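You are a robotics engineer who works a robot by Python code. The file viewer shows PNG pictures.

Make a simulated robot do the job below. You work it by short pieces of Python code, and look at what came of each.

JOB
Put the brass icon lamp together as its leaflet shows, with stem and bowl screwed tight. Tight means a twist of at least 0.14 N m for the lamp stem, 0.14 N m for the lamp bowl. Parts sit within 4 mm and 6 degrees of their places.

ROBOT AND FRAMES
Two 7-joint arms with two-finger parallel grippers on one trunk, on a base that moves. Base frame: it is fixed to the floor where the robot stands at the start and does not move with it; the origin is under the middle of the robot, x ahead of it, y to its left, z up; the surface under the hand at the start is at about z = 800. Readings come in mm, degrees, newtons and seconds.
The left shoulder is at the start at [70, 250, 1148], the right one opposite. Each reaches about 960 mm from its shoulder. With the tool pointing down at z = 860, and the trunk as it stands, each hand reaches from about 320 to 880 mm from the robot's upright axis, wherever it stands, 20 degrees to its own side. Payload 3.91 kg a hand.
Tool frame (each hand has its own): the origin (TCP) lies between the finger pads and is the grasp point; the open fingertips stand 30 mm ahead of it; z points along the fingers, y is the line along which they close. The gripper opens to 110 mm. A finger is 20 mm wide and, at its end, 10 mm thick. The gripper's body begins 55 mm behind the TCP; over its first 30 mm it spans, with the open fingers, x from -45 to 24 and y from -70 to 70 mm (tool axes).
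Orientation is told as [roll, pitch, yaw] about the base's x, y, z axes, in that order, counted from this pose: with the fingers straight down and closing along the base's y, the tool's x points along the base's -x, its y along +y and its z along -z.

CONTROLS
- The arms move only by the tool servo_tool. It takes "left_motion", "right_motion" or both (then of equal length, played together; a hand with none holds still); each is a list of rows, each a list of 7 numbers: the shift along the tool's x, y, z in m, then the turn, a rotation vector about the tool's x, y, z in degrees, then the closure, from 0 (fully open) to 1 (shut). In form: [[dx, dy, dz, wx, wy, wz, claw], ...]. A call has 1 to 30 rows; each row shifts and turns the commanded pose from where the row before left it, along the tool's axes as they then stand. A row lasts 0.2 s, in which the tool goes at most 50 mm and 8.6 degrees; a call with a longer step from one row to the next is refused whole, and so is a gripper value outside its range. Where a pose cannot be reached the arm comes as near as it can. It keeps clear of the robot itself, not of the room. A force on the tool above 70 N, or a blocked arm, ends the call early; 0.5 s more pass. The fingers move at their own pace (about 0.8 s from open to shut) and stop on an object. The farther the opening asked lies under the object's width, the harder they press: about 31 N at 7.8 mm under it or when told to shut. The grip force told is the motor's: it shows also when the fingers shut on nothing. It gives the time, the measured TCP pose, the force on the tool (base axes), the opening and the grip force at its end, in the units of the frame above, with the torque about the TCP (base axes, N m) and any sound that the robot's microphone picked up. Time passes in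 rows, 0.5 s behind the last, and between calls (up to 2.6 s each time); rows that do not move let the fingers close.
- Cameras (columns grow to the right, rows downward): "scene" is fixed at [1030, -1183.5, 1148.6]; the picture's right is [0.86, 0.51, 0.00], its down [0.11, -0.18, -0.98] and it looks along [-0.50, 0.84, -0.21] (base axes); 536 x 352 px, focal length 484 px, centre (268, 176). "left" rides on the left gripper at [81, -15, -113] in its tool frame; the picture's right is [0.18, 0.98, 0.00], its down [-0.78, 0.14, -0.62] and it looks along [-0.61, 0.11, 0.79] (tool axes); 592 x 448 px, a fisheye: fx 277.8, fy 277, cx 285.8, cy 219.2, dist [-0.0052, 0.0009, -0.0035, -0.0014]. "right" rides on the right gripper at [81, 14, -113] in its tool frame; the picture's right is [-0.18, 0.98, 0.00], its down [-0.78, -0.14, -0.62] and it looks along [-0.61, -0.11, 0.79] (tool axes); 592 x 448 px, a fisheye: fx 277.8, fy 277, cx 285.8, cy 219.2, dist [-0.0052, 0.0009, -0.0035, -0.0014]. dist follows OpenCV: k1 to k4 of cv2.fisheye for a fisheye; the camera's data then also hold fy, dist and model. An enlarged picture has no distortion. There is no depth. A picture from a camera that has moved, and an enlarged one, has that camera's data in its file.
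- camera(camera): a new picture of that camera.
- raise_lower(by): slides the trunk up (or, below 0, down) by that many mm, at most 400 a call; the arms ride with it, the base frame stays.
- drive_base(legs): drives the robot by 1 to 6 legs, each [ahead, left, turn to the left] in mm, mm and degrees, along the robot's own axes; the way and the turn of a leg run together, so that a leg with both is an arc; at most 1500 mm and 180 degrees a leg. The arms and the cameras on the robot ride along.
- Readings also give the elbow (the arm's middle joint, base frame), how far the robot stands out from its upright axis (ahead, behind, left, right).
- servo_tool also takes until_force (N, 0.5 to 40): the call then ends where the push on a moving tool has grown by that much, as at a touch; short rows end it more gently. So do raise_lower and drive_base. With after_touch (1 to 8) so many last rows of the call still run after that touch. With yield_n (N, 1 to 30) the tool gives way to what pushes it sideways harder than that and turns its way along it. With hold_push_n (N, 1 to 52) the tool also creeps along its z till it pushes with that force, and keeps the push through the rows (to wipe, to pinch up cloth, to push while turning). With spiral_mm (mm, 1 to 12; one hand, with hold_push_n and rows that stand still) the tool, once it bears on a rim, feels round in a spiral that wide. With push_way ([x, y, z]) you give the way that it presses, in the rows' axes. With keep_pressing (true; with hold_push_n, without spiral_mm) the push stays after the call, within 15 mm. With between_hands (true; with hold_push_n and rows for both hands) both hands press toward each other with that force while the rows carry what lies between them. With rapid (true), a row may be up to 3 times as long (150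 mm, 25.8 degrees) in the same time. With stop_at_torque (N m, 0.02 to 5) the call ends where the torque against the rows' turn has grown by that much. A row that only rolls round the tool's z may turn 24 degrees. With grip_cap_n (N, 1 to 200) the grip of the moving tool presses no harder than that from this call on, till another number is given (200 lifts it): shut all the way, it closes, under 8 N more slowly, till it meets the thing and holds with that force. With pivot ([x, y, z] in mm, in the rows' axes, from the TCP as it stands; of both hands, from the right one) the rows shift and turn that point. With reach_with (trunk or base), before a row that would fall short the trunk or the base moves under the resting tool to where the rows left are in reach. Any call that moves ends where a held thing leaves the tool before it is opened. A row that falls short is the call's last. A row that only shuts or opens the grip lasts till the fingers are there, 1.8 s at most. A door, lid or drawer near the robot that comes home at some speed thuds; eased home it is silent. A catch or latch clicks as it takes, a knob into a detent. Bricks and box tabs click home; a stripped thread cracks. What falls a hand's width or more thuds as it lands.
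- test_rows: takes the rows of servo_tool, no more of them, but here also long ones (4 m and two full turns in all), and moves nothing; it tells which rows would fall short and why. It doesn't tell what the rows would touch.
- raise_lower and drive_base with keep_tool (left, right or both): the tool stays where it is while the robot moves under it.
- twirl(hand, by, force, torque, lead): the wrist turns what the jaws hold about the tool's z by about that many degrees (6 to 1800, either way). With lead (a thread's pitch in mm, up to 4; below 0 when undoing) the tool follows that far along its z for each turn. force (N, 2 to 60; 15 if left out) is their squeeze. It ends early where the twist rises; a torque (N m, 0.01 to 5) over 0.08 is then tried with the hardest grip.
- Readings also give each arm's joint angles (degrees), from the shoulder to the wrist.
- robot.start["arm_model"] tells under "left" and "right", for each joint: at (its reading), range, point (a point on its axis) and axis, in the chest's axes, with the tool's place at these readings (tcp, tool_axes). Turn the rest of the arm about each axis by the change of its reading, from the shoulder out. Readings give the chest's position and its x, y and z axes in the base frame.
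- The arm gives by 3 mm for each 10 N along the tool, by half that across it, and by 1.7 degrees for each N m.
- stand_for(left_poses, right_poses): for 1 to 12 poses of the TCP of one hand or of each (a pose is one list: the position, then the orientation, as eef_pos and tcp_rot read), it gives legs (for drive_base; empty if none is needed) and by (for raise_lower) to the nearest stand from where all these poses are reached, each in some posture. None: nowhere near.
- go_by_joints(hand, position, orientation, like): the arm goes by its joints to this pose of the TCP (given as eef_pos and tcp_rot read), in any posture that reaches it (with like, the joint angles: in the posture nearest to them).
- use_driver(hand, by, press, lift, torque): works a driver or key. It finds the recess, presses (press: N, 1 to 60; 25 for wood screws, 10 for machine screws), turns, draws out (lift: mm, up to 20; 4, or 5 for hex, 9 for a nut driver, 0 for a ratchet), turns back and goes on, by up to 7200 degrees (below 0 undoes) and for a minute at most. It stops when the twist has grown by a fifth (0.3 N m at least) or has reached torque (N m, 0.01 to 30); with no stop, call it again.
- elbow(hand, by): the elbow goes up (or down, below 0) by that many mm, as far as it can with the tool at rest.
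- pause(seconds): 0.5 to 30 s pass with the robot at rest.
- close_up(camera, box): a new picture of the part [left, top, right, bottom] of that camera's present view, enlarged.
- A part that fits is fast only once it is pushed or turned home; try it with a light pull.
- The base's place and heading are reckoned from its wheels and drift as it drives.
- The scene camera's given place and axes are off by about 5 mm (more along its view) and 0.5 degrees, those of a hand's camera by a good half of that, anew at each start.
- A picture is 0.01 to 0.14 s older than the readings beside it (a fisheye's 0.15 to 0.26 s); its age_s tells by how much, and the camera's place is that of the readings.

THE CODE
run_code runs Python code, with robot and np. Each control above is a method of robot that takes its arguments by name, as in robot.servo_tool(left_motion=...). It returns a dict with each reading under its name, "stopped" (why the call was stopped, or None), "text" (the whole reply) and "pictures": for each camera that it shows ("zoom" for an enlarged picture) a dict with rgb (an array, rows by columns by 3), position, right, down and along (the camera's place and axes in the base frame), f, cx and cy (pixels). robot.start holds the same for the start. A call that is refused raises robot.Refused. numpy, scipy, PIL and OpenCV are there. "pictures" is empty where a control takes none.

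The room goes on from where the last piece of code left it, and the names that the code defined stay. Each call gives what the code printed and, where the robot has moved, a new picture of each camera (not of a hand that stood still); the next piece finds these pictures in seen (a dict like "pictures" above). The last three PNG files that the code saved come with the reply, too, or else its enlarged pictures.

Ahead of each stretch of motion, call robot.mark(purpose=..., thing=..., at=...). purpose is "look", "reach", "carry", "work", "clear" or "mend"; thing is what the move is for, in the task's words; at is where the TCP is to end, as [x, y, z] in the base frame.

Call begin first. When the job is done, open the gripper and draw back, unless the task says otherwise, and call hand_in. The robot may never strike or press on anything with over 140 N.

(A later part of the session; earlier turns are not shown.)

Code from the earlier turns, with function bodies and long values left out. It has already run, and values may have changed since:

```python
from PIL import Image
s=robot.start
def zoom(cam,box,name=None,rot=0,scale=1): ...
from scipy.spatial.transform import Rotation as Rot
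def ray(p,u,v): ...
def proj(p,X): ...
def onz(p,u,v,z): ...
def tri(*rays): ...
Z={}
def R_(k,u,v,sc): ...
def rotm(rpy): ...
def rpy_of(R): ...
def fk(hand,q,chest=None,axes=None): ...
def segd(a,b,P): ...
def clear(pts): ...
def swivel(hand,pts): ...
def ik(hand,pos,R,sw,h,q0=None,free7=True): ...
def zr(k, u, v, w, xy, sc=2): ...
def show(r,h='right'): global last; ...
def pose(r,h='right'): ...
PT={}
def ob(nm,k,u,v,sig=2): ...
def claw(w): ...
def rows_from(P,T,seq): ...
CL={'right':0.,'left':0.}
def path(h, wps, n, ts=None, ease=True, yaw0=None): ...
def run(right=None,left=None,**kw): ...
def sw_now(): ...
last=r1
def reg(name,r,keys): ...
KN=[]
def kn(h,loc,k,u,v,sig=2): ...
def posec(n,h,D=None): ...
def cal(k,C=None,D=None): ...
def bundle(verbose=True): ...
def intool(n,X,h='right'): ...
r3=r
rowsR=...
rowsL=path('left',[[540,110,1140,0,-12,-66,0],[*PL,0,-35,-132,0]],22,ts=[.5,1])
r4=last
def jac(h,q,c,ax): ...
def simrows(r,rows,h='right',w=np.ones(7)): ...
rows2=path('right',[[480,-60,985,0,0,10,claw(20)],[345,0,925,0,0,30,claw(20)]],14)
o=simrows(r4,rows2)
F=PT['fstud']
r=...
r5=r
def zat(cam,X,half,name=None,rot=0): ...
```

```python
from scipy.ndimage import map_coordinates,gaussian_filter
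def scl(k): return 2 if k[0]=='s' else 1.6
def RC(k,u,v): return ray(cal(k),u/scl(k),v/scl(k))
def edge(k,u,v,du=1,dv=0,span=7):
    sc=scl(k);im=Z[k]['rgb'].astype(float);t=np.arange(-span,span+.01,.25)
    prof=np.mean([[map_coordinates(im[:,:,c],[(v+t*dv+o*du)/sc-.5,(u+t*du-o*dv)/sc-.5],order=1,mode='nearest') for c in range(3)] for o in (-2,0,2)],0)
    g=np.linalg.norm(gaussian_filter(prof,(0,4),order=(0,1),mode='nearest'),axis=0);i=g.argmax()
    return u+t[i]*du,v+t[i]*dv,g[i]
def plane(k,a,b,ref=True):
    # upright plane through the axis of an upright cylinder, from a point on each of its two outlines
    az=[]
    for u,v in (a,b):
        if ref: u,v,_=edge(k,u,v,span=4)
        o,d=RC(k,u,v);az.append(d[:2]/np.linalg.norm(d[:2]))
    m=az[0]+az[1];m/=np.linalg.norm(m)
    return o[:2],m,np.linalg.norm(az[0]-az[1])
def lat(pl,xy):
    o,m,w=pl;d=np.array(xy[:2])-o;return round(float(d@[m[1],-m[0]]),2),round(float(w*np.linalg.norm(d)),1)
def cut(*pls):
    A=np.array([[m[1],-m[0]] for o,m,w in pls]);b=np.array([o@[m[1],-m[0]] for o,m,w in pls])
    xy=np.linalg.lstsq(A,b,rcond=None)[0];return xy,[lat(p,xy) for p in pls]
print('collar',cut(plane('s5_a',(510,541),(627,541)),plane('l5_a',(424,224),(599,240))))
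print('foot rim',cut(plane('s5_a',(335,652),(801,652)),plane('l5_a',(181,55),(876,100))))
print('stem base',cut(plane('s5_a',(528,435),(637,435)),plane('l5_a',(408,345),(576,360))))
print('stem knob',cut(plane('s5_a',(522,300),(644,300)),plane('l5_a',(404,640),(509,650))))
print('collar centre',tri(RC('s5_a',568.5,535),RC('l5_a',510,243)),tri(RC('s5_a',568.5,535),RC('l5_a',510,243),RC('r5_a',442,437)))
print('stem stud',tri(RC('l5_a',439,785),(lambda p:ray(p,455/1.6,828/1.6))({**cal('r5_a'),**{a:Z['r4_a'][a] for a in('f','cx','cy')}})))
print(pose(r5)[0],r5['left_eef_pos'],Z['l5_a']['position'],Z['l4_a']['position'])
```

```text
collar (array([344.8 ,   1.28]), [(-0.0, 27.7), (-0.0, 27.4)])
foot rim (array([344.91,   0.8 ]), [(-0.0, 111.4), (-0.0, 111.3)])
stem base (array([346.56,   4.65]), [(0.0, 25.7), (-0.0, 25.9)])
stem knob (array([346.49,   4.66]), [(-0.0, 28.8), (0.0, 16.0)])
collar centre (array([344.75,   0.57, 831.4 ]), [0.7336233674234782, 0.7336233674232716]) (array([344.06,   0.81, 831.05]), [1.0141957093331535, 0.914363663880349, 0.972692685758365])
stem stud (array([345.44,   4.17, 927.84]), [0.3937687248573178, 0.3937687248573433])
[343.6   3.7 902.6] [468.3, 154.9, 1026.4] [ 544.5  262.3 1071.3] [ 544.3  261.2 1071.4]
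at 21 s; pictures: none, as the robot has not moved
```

```python
def nudge(d,n=2,h='right',c=None):
    P,T=pose(last,h);v=T.T@np.array(d,float)/1000/n
    return [[*map(float,v),0,0,0,CL[h] if c is None else c] for _ in range(n)]
robot.mark(purpose='carry',thing='lamp stem',at=[342,0,893])
r=run(nudge([-1.7,-3.5,-2.5]))
r6=r
Z['l6_a']=zat('left',F+[0,0,35],50,'a.png');Z['s6_a']=zat('scene',F+[0,0,25],29,'b.png')
reg('6',r6,['l6_a','s6_a'])
```

```text
t 21.9 stopped None
  eef_pos [341.5, 1.3, 901.7];  tcp_rot [-0.2, 0.1, 30.0];  contact_force [-0.2, -0.5, -2.7];  wrist_torque [-0.03, 0.01, -0.04];  gripper_width 27.9;  grip_force 25.0;  joint angles [84.6, 11.1, -120.8, 120.1, -112.2, 66.2, -94.7];  elbow [461.1, -311.6, 1251.6];
  chest [5.1, 1.6, 1297.2] swivel 104 clear 108
   {"right joints allow a turn about the tool's z of": [300.0, -90.0]}
at 22 s; pictures: scene, a.png, b.png
```

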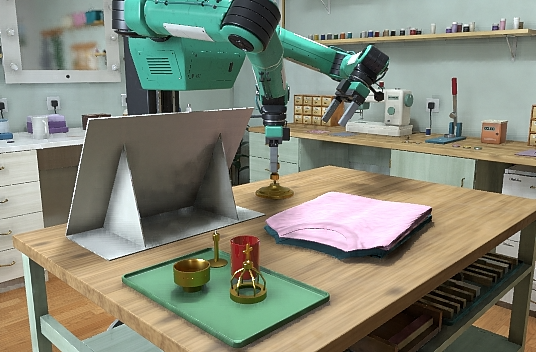

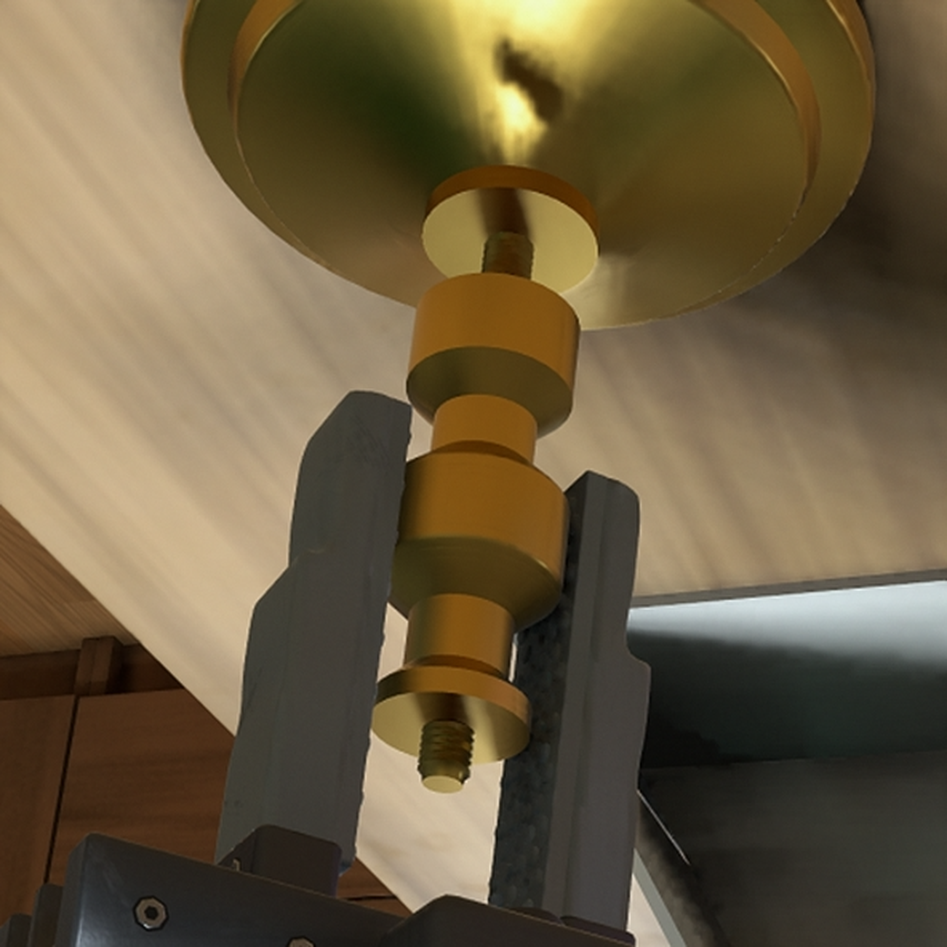

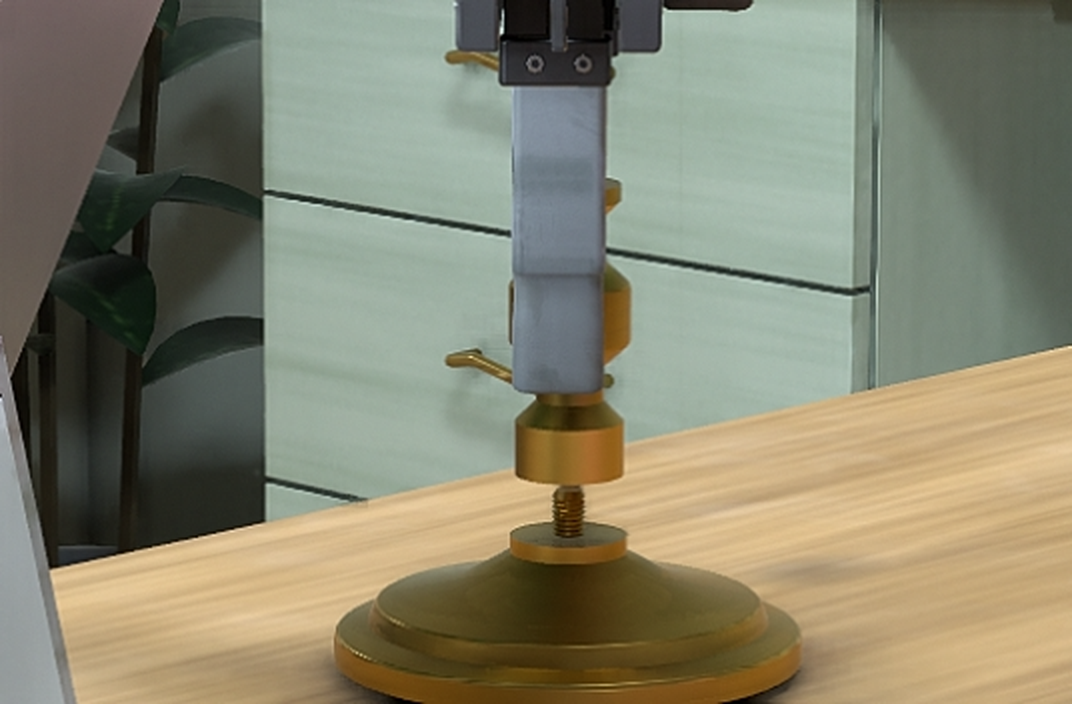

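```python
print('stem base',cut(plane('s6_a',(515,446),(624,446)),plane('l6_a',(410,350),(578,364))))
print('collar',cut(plane('s6_a',(510,541),(627,541)),plane('l6_a',(423,224),(599,240))))
robot.mark(purpose='carry',thing='lamp stem',at=[342,0,892])
r=run(nudge([-0.1,-0.1,-14],n=10),until_force=4)
r7=r
Z['l7_a']=zat('left',F+[0,0,35],50,'a.png');Z['s7_a']=zat('scene',F+[0,0,25],29,'b.png')
reg('7',r7,['l7_a','s7_a'])
```

```text
stem base (array([344.84,   1.66]), [(0.0, 25.7), (0.0, 25.9)])
collar (array([344.82,   1.24]), [(0.0, 27.7), (-0.0, 27.4)])
t 23.7 stopped stopped in row 7 (right hand): the force on the tool changed by as much as was asked; the commanded pose now lies on the row's line, as far along as the tool got
  eef_pos [340.9, 0.4, 895.7];  tcp_rot [-0.2, 0.1, 30.0];  contact_force [-0.4, 0.6, -2.3];  wrist_torque [-0.01, 0.0, -0.02];  gripper_width 27.9;  grip_force 25.1;  joint angles [84.1, 11.1, -121.2, 119.8, -112.9, 66.0, -94.6];  elbow [464.0, -311.8, 1248.4];
  chest [5.0, 1.6, 1297.2] swivel 104 clear 104
   {"right joints allow a turn about the tool's z of": [300.0, -90.0], 'stopped in row 7 (right hand)': "the force on the tool changed by as much as was asked; the commanded pose now lies on the row's line, as far along as the tool got"}
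at 24 s; pictures: scene, right, a.png, b.png
```

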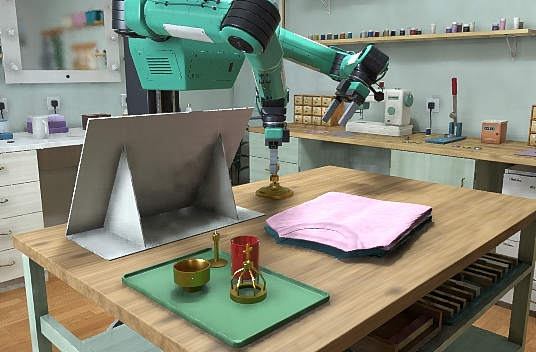

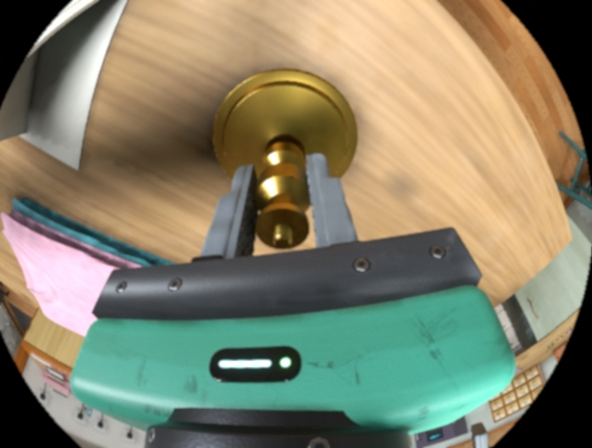

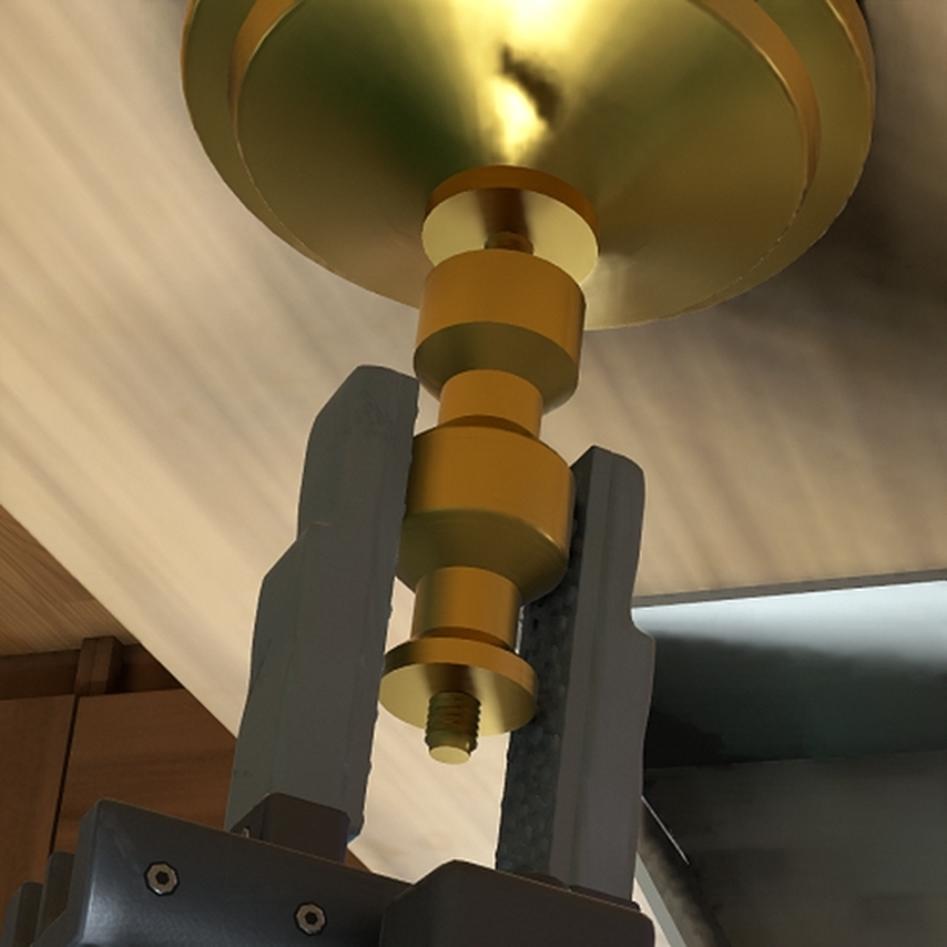

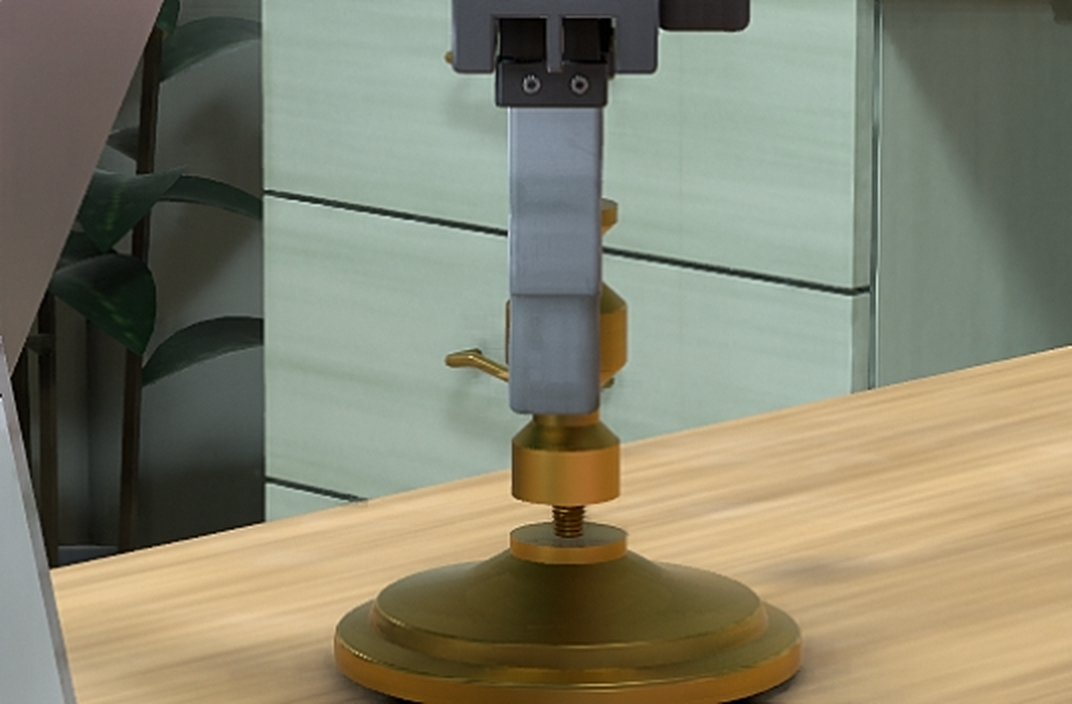

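```python
print('stem base',cut(plane('s7_a',(511,466),(620,466)),plane('l7_a',(417,328),(583,340))))
c=CL['right']
robot.mark(purpose='work',thing='lamp stem',at=[342,3,893])
rows=[[-0.0005,0,0.0007,0,0,0,c],[0,0,0,0,0,0,c]]+[[0,0,0,0,0,10,c]]+[[0,0,0,0,0,20,c]]*13+[[0,0,0,0,0,10,c]]
try:
    r=run(rows,hold_push_n=6,pivot=[-2.6,0,0],stop_at_torque=0.15)
except robot.Refused as e: print('refused',e)
r8=last
Z['l8_a']=zat('left',F+[0,0,35],50,'a.png');Z['s8_a']=zat('scene',F+[0,0,25],29,'b.png')
reg('8',r8,['l8_a','s8_a'])
```

```text
stem base (array([344.57,   0.45]), [(0.0, 25.7), (-0.0, 25.9)])
t 26.7 stopped stopped in row 12 (right hand): the arm was blocked (forearm on something outside); the commanded pose is now the measured one
  eef_pos [351.5, 6.1, 890.7];  tcp_rot [0.4, 0.3, -111.2];  contact_force [-3.6, -2.7, -6.2];  wrist_torque [0.02, 0.25, 0.0];  gripper_width 27.9;  grip_force 25.1;  joint angles [61.7, 18.9, -99.5, 117.6, -123.0, 86.8, 33.2];  elbow [408.7, -359.9, 1113.3];
  chest [3.6, 3.7, 1297.0] swivel 77 clear 35
   {"right joints allow a turn about the tool's z of": [170.0, -230.0], 'the right forearm leant on something, up to 60 N': '', 'hardest press of base, trunk or arm so far': '65 N', 'stops so far': 1, 'stopped in row 12 (right hand)': 'the arm was blocked (forearm on something outside); the commanded pose is now the measured one'}
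at 27 s; hardest press of base, trunk or arm so far: 65 N; pictures: scene, right, a.png, b.png
```

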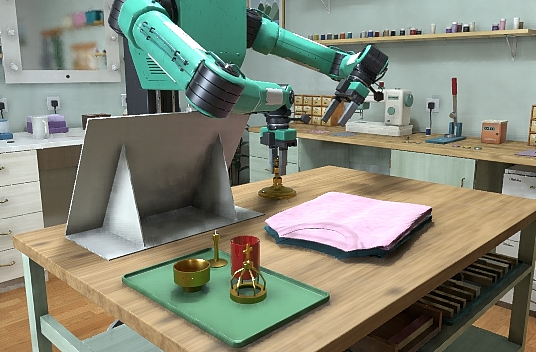

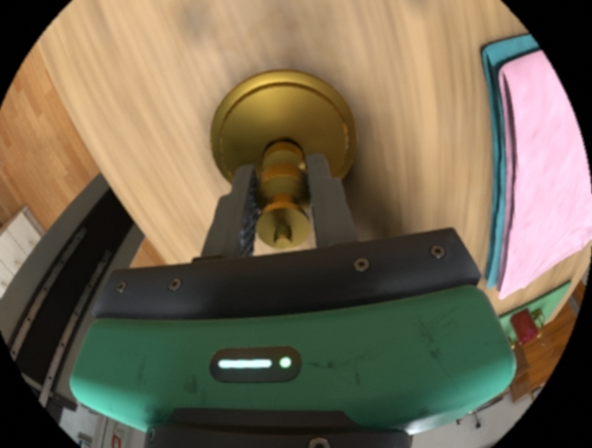

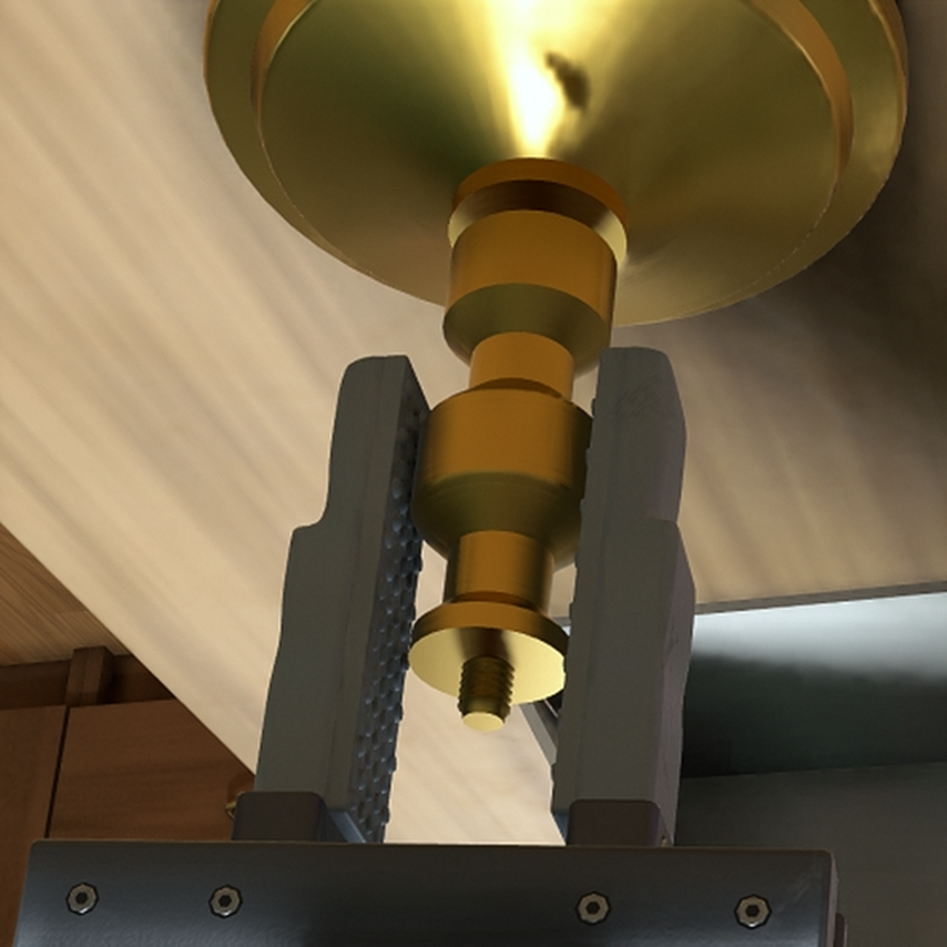

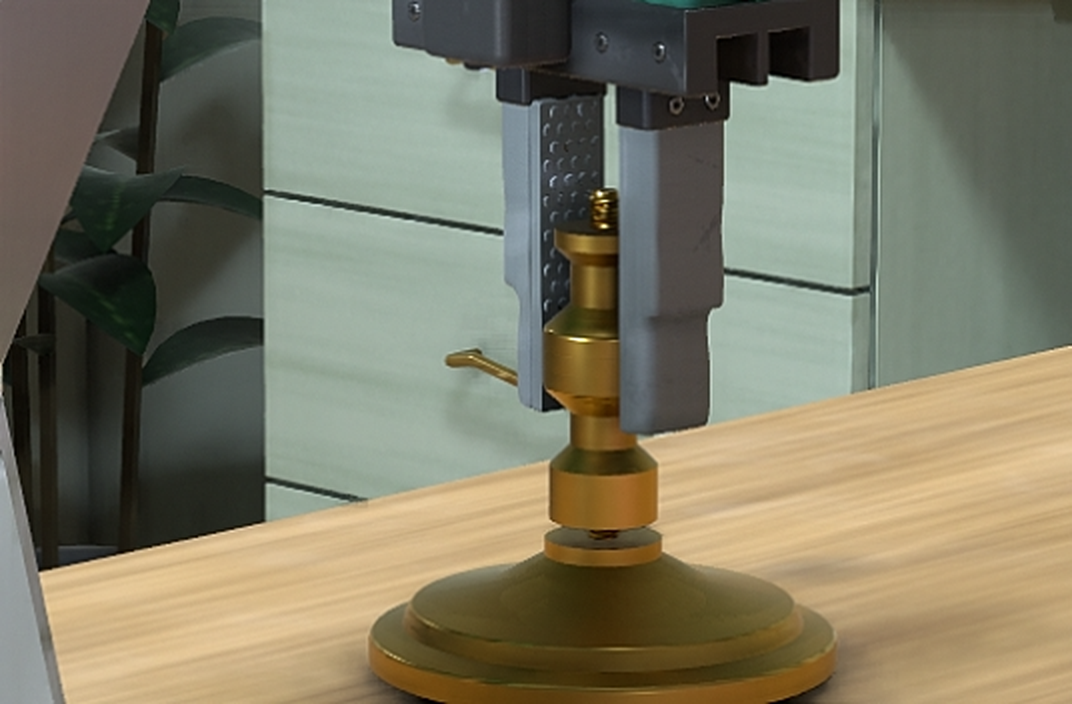

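```python
print(r8['text'])
o=simrows(r7,[[0,0,0,0,0,20,c]]*7);print([(round(a[1]),round(a[2])) for a in o],o[-1][0])
for h in (280,320,350):
    q=[87,5,-126,116,-111,60,-90];L=[]
    for sw in (135,120,105,90,75,60,45,30,15):
        q,pts,e=ik('right',np.array([352,4,886]),rotm([0,0,30]),sw,h,q);L.append((sw,round(clear(pts)),round(e)))
    print(h,L)
Image.fromarray(np.hstack([s['pictures']['scene']['rgb'][80:280,50:310],robot.camera(camera='scene')['pictures']['scene']['rgb'][80:280,50:310]])).resize((1560,600),Image.LANCZOS).save('b.png')
```

```text
time_s: 26.7
left_eef_pos: [467.2, 156.2, 1025.9]
left_tcp_rot: [0.1, -35.3, -132.2]
left_contact_force: [0.1, -0.4, -0.2]
left_wrist_torque: [0.0, -0.01, -0.02]
left_gripper_width: 110.3
left_grip_force: 0.1
left_joint angles: [61.1, 47.9, -70.5, 108.7, 105.1, -84.4, -75.9]
left_elbow: [317.1, 534.7, 1167.6]
right_eef_pos: [351.5, 6.1, 890.7]
right_tcp_rot: [0.4, 0.3, -111.2]
right_contact_force: [-3.6, -2.7, -6.2]
right_wrist_torque: [0.02, 0.25, 0.0]
right_gripper_width: 27.9
right_grip_force: 25.1
right_joint angles: [61.7, 18.9, -99.5, 117.6, -123.0, 86.8, 33.2]
right_elbow: [408.7, -359.9, 1113.3]
right joints allow a turn about the tool's z of: [170.0, -230.0]
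the right forearm leant on something, up to 60 N
trunk travel left (down, up): [-733.0, 207.0]
robot x, y, heading: [-2.0, -1.8, -0.1]
stands out: [606.0, 290.0, 617.0, 425.0]
chest position: [3.6, 3.7, 1297.0]
chest axes: [[1.0, 0.0, -0.0023], [0.0, 1.0, -0.0024], [0.0023, 0.0024, 1.0]]
hardest press of base, trunk or arm so far: 65 N
stops so far: 1
stopped in row 12 (right hand): the arm was blocked (forearm on something outside); the commanded pose is now the measured one
[(101, 95), (97, 86), (93, 77), (90, 68), (86, 59), (82, 50), (78, 42)] [  63.42   18.96 -101.3   119.79 -121.97   86.52   34.51]
280 [(135, 161, 0), (120, 145, 0), (105, 119, 0), (90, 91, 0), (75, 70, 0), (60, 66, 0), (45, 81, 0), (30, 99, 0), (15, 110, 0)]
320 [(135, 159, 0), (120, 149, 0), (105, 125, 0), (90, 101, 0), (75, 83, 0), (60, 79, 0), (45, 92, 0), (30, 109, 0), (15, 118, 0)]
350 [(135, 158, 0), (120, 152, 0), (105, 131, 0), (90, 109, 0), (75, 93, 0), (60, 89, 0), (45, 100, 0), (30, 117, 0), (15, 123, 0)]
at 27 s; hardest press of base, trunk or arm so far: 65 N; pictures: b.png
```

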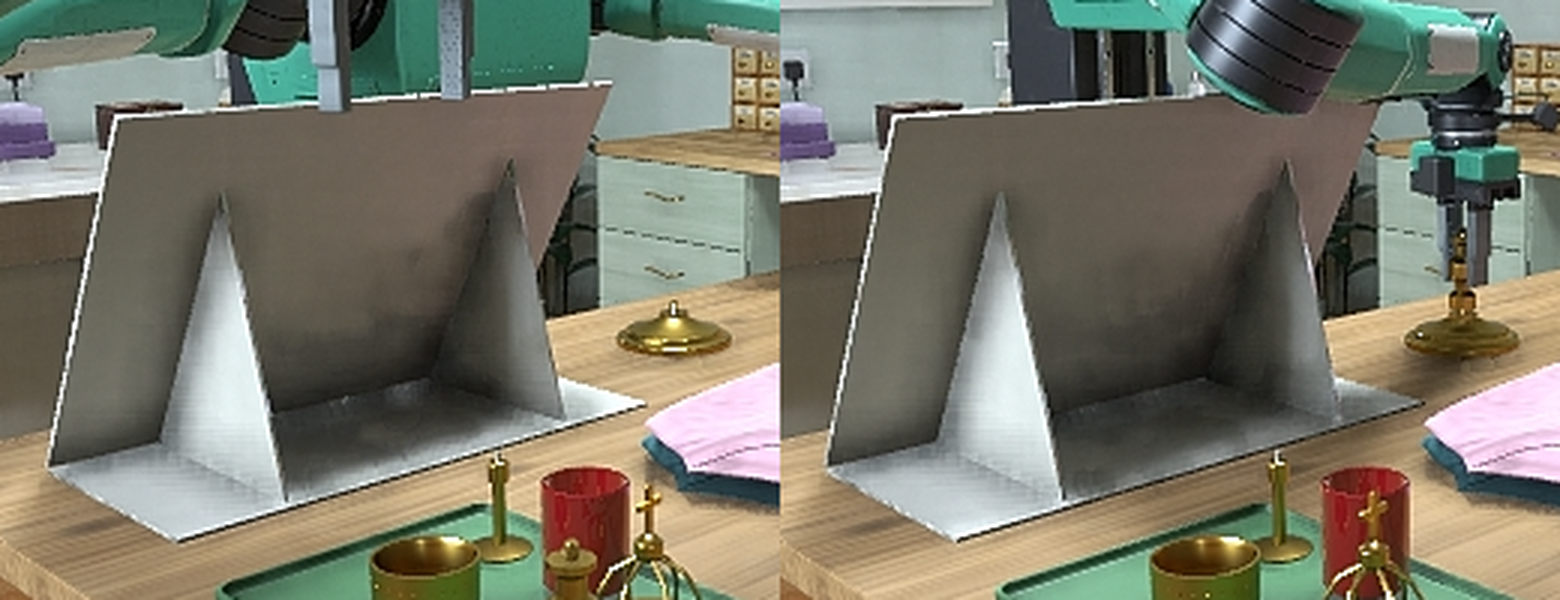

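```python
robot.mark(purpose='mend',thing='lamp stem',at=[352,5,891])
r=robot.elbow(hand='right',by=80);show(r)
if not r['stopped']:
    r=run([[0,0,0,0,0,0,claw(46)]])
    r=robot.raise_lower(by=180,keep_tool='both');show(r)
r9=last
print(r9['left_eef_pos'],r9['left_tcp_rot'])
Z['l9_a']=zat('left',F+[0,0,35],50,'a.png');Z['s9_a']=zat('scene',F+[0,0,25],29,'b.png');Z['r9_a']=zoom('right',[215,135,355,275],'c.png',0,1.6)
reg('9',r9,['l9_a','s9_a','r9_a'])
```

```text
t 27.9 stopped None
  eef_pos [352.6, 7.0, 891.4];  tcp_rot [0.3, 0.4, -111.3];  contact_force [0.6, 4.1, -2.9];  wrist_torque [0.12, -0.03, -0.01];  gripper_width 27.8;  grip_force 24.9;  joint angles [75.6, 15.0, -112.9, 117.8, -116.4, 73.9, 40.7];  elbow [445.3, -336.6, 1193.1];
  chest [4.8, 3.2, 1296.1] swivel 93 clear 75
   {'the right forearm leant on something, up to 55 N': '', 'hardest press of base, trunk or arm so far': '65 N', 'stops so far': 1}
t 28.9 stopped None
  eef_pos [352.2, 6.6, 890.3];  tcp_rot [0.2, 0.4, -111.3];  contact_force [-0.6, 0.1, 0.9];  wrist_torque [0.05, 0.0, 0.04];  gripper_width 45.8;  grip_force 0.1;  joint angles [75.6, 15.0, -112.9, 117.8, -116.3, 74.0, 40.8];  elbow [445.3, -336.6, 1193.1];
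  chest [6.7, 0.5, 1297.5] swivel 93 clear 75
   {'left_mean force': [-0.31, -0.21, 0.12], 'right_mean force': [0.72, 1.14, -0.99], "right joints allow a turn about the tool's z of": [170.0, -230.0], 'hardest press of base, trunk or arm so far': '65 N', 'stops so far': 1}
t 32.1 stopped None
  eef_pos [352.3, 6.2, 889.7];  tcp_rot [0.2, 0.3, -111.3];  contact_force [0.2, 0.6, -0.3];  wrist_torque [-0.01, 0.0, -0.01];  gripper_width 45.8;  grip_force 0.2;  joint angles [60.6, 10.7, -122.0, 96.2, -128.6, 60.9, 35.7];  elbow [408.7, -309.3, 1272.5];
  chest [5.3, 0.6, 1475.4] swivel 93 clear 113
   {'hardest press of base, trunk or arm so far': '65 N', 'stops so far': 1}
[469.2, 155.6, 1025.4] [0.0, -35.3, -132.1]
at 32 s; hardest press of base, trunk or arm so far: 65 N; pictures: scene, right, a.png, b.png, c.png
```

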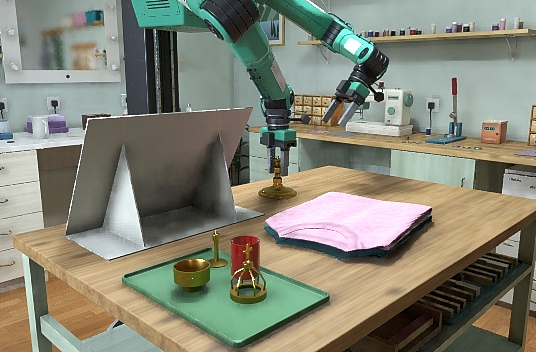

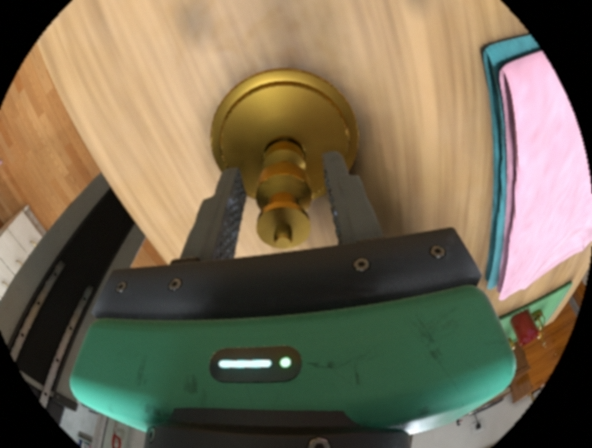

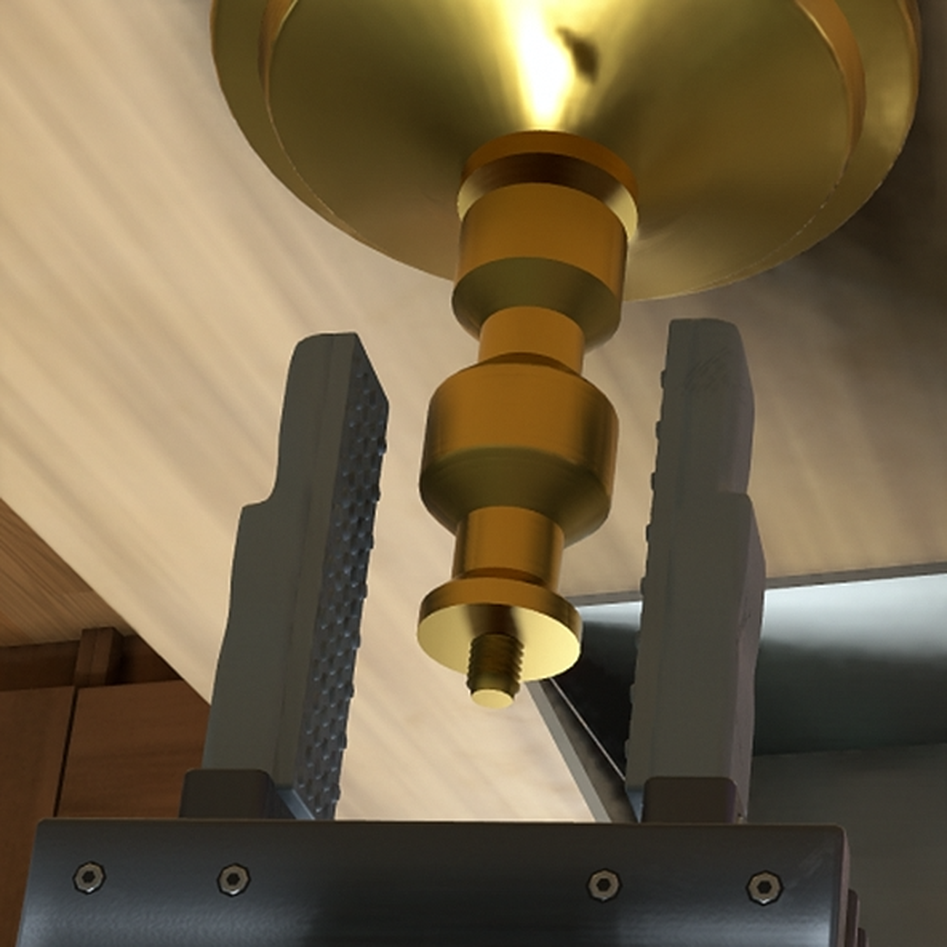

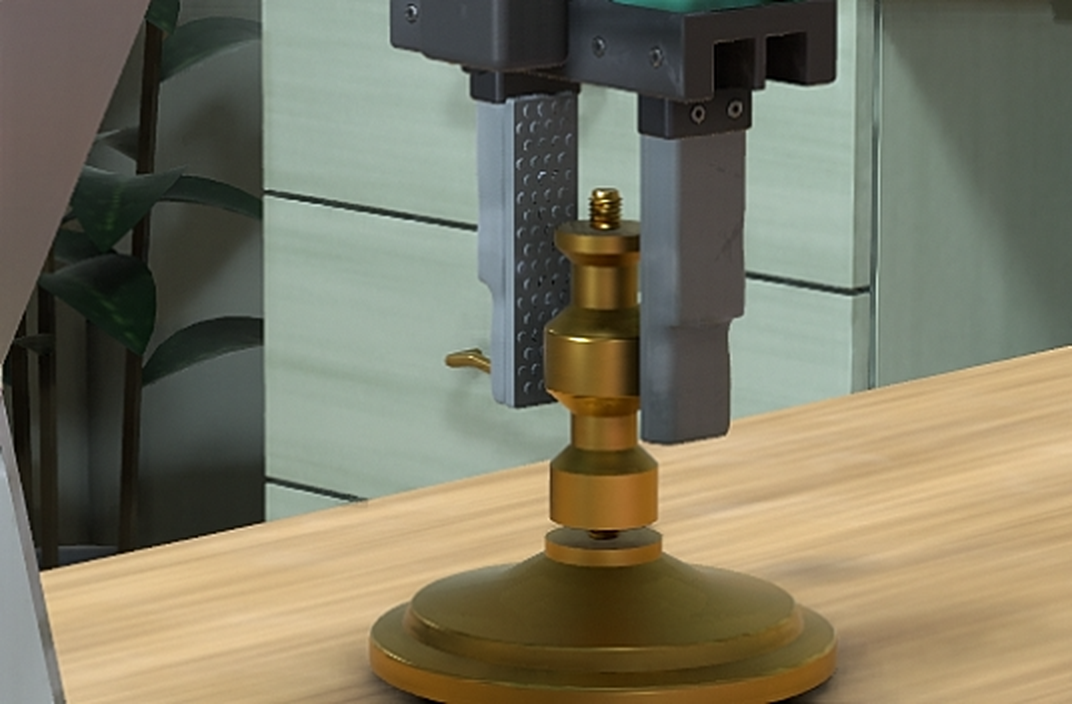

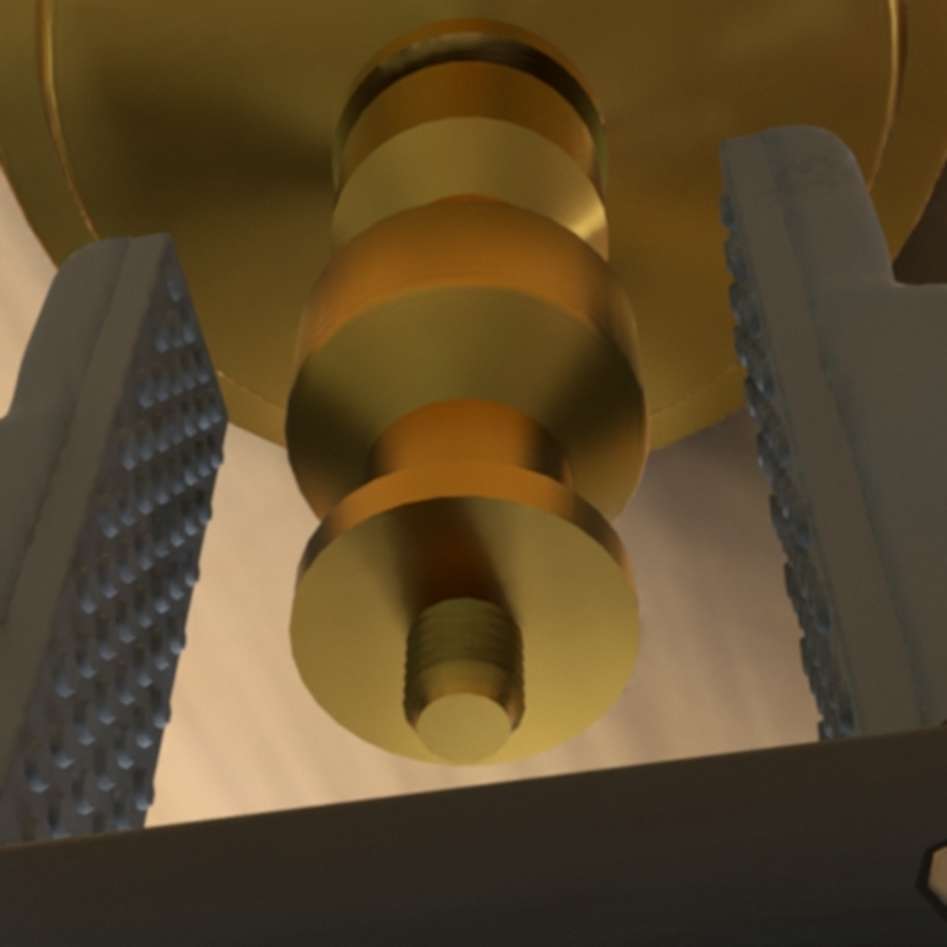

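```python
P,T=pose(r9)
for x in (10,-10):
    for y in (23.4,-23.4): print(x,y,(proj(cal('l9_a'),P+T@[x,y,30])*1.6).round(),(proj(cal('s9_a'),P+T@[x,y,30])*2).round(),(proj(cal('r9_a'),P+T@[x,y,30])*1.6).round())
KN[:]=[(h,(np.sign(l[0])*10.3,l[1],l[2]),*o) for h,l,*o in KN]
kn('right',(10.3,-23.4,30),'l9_a',357,332);kn('right',(-10.3,-23.4,30),'l9_a',388,398);kn('right',(10.3,23.4,30),'l9_a',671,319)
kn('right',(-10.3,-23.4,30),'s9_a',514,408,1.5);kn('right',(-10.3,23.4,30),'s9_a',641,440,1.5)
kn('right',(10.3,-23.4,30),'r9_a',170,233);kn('right',(-10.3,-23.4,30),'r9_a',228,417);kn('right',(10.3,23.4,30),'r9_a',720,139)
ob('stud9','r9_a',464,728);ob('stud9','l9_a',493,699);ob('stud9','s9_a',605,190,1.5)
ob('plate9','r9_a',465,640,3);ob('plate9','l9_a',500,645);ob('plate9','s9_a',605,228,1.5)
bundle()
print(intool('9',PT['stud9']),intool('9',PT['plate9']))
b=cut(plane('s9_a',(550,490),(658,490)),plane('l9_a',(455,262),(625,275)));print(b,intool('9',np.r_[b[0],842]))
```

```text
10 23.4 [[654. 316.]] [[703. 427.]] [[716. 139.]]
10 -23.4 [[347. 328.]] [[579. 395.]] [[172. 230.]]
-10 23.4 [[674. 394.]] [[637. 438.]] [[738. 344.]]
-10 -23.4 [[381. 403.]] [[513. 406.]] [[233. 422.]]
s [ 3.13 -0.75  4.61  0.21 -0.41 -0.16]
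r [ 2.18  1.03  5.88 -0.17  0.01 -0.11]
l [-0.7  -0.46  5.56 -0.29  0.08  0.05]
bowl [ 547.1  -612.62  842.3 ]
cross [ 639.32 -587.36  889.54]
fcollar [342.97   4.17 830.36]
fstud [343.04   3.53 841.24]
glass [ 590.   -521.16  864.47]
plate [ 657.26 -634.02  872.75]
plate9 [352.39   4.44 905.54]
ring_old [ 658.35 -563.03  811.94]
stud [ 657.   -633.87  881.66]
stud9 [352.37   4.58 914.42]
wick [ 519.25 -509.75  868.16]
('0', 'left') [ 0.07 -0.05 -0.28 -0.04  0.   -0.02]
('0', 'right') [-0.1  -0.01 -0.06  0.06  0.05 -0.06]
('1', 'right') [ 0.26  0.67 -1.02  0.04  0.01 -0.05]
('2', 'right') [ 0.18 -0.2   0.85 -0.01  0.01  0.03]
('4', 'left') [ 0.14 -0.15 -0.05 -0.01 -0.01  0.02]
('4', 'right') [-0.77 -0.25  0.74 -0.    0.01 -0.01]
('9', 'left') [-0.22 -0.02 -0.1  -0.03  0.01  0.02]
('9', 'right') [ 0.36 -0.   -0.09  0.05 -0.02 -0.02]
rms 1.4603738980964323 [(('right', (np.float64(10.3), -55.5, 30), 'r1_fl'), array([-1.4, -3.9])), (('right', (np.float64(-10.3), -55.5, 30), 'r1_fl'), array([1.5, 5.7])), (('right', (np.float64(10.3), 55.5, 30), 'r1_fr'), array([-0.3, -2.2])), (('right', (np.float64(-10.3), 55.5, 30), 'r1_fr'), array([-1.3,  6.5])), (('left', (np.float64(10.3), 55.5, 30), 's_lh'), array([-2. , -0.5])), (('right', (np.float64(10.3), -25.5, 30), 'r2_a'), array([ 0.7, -2.5])), (('right', (np.float64(-10.3), -25.5, 30), 'r2_a'), array([2.4, 4.8])), (('right', (-10.3, -23.4, 30), 'l9_a'), array([2.6, 4.3])), (('right', (10.3, -23.4, 30), 'r9_a'), array([ 0.7, -2.6])), (('right', (-10.3, -23.4, 30), 'r9_a'), array([2.8, 4.4])), (('right', (10.3, 23.4, 30), 'r9_a'), array([-2.2, -0.5]))]
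[ -1.46   0.4  -24.82] [ -1.64   0.44 -15.94]
(array([352.45,   4.28]), [(-0.0, 25.7), (0.0, 25.7)]) [-2.15  0.33 47.6 ]
at 32 s; hardest press of base, trunk or arm so far: 65 N; pictures: none, as the robot has not moved
```

```python
KN[:]=[(h,(float(np.sign(l[0]))*9.65,l[1],l[2]),*o) for h,l,*o in KN]
bundle(False)
d=intool('9',np.r_[PT['plate9'][:2],873]);print(d,PT['stud9'])
def level():
    P,T=pose(last);U=rotm([0,0,last['right_tcp_rot'][2]]);w=np.degrees(Rot.from_matrix(T.T@U).as_rotvec());return [float(w[0]),float(w[1]),0.]
robot.mark(purpose='work',thing='lamp stem',at=[352,4,887])
r=run([[float(d[0])/1000,float(d[1])/1000,0,*level(),claw(37)]])
r=robot.twirl(hand='right',by=1300,force=20,torque=0.22,lead=1.25);show(r)
r10=r
Z['l10_a']=zat('left',F+[8,3,35],50,'a.png');Z['s10_a']=zat('scene',F+[0,0,25],29,'b.png');Z['r10_a']=zoom('right',[215,135,355,275],'c.png',0,1.6)
reg('10',r10,['l10_a','s10_a','r10_a'])
```

```text
rms 0.7545391958067366 [(('right', (-9.65, -23.4, 30), 'l9_a'), array([1.8, 2.4]))]
[-1.88  0.41 16.45] [352.34   4.41 914.58]
t 32.7 stopped None
  eef_pos [351.0, 4.1, 891.5];  tcp_rot [0.1, 0.3, -111.3];  contact_force [0.3, 0.8, -0.2];  wrist_torque [-0.01, 0.0, -0.01];  gripper_width 37.4;  grip_force 0.1;  joint angles [60.6, 11.0, -122.0, 96.5, -128.6, 60.9, 35.7];  elbow [410.2, -310.7, 1272.5];
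  chest [5.3, 0.5, 1475.4] swivel 93 clear 112
   {"right joints allow a turn about the tool's z of": [180.0, -220.0], 'hardest press of base, trunk or arm so far': '65 N', 'stops so far': 1}
t 87.6 stopped the twist at the wrist rose to the torque asked for
  eef_pos [352.4, 3.6, 886.8];  tcp_rot [0.3, 0.3, -151.4];  contact_force [0.8, 0.8, 0.6];  wrist_torque [0.0, 0.01, 0.01];  gripper_width 44.0;  grip_force 0.0;  joint angles [35.6, 17.9, -90.7, 95.8, -144.7, 79.6, 54.9];  elbow [295.9, -352.2, 1159.3];
  chest [4.9, 0.5, 1475.4] swivel 57 clear 86
   {'left_mean force': [0.12, 0.04, -0.1], 'right_mean force': [-0.35, -0.19, -0.16], 'hardest press of base, trunk or arm so far': '65 N', 'stops so far': 1, 'fingers rolled': 1265.0, 'strokes': 10}
at 88 s; hardest press of base, trunk or arm so far: 65 N; pictures: scene, right, a.png, b.png, c.png
```

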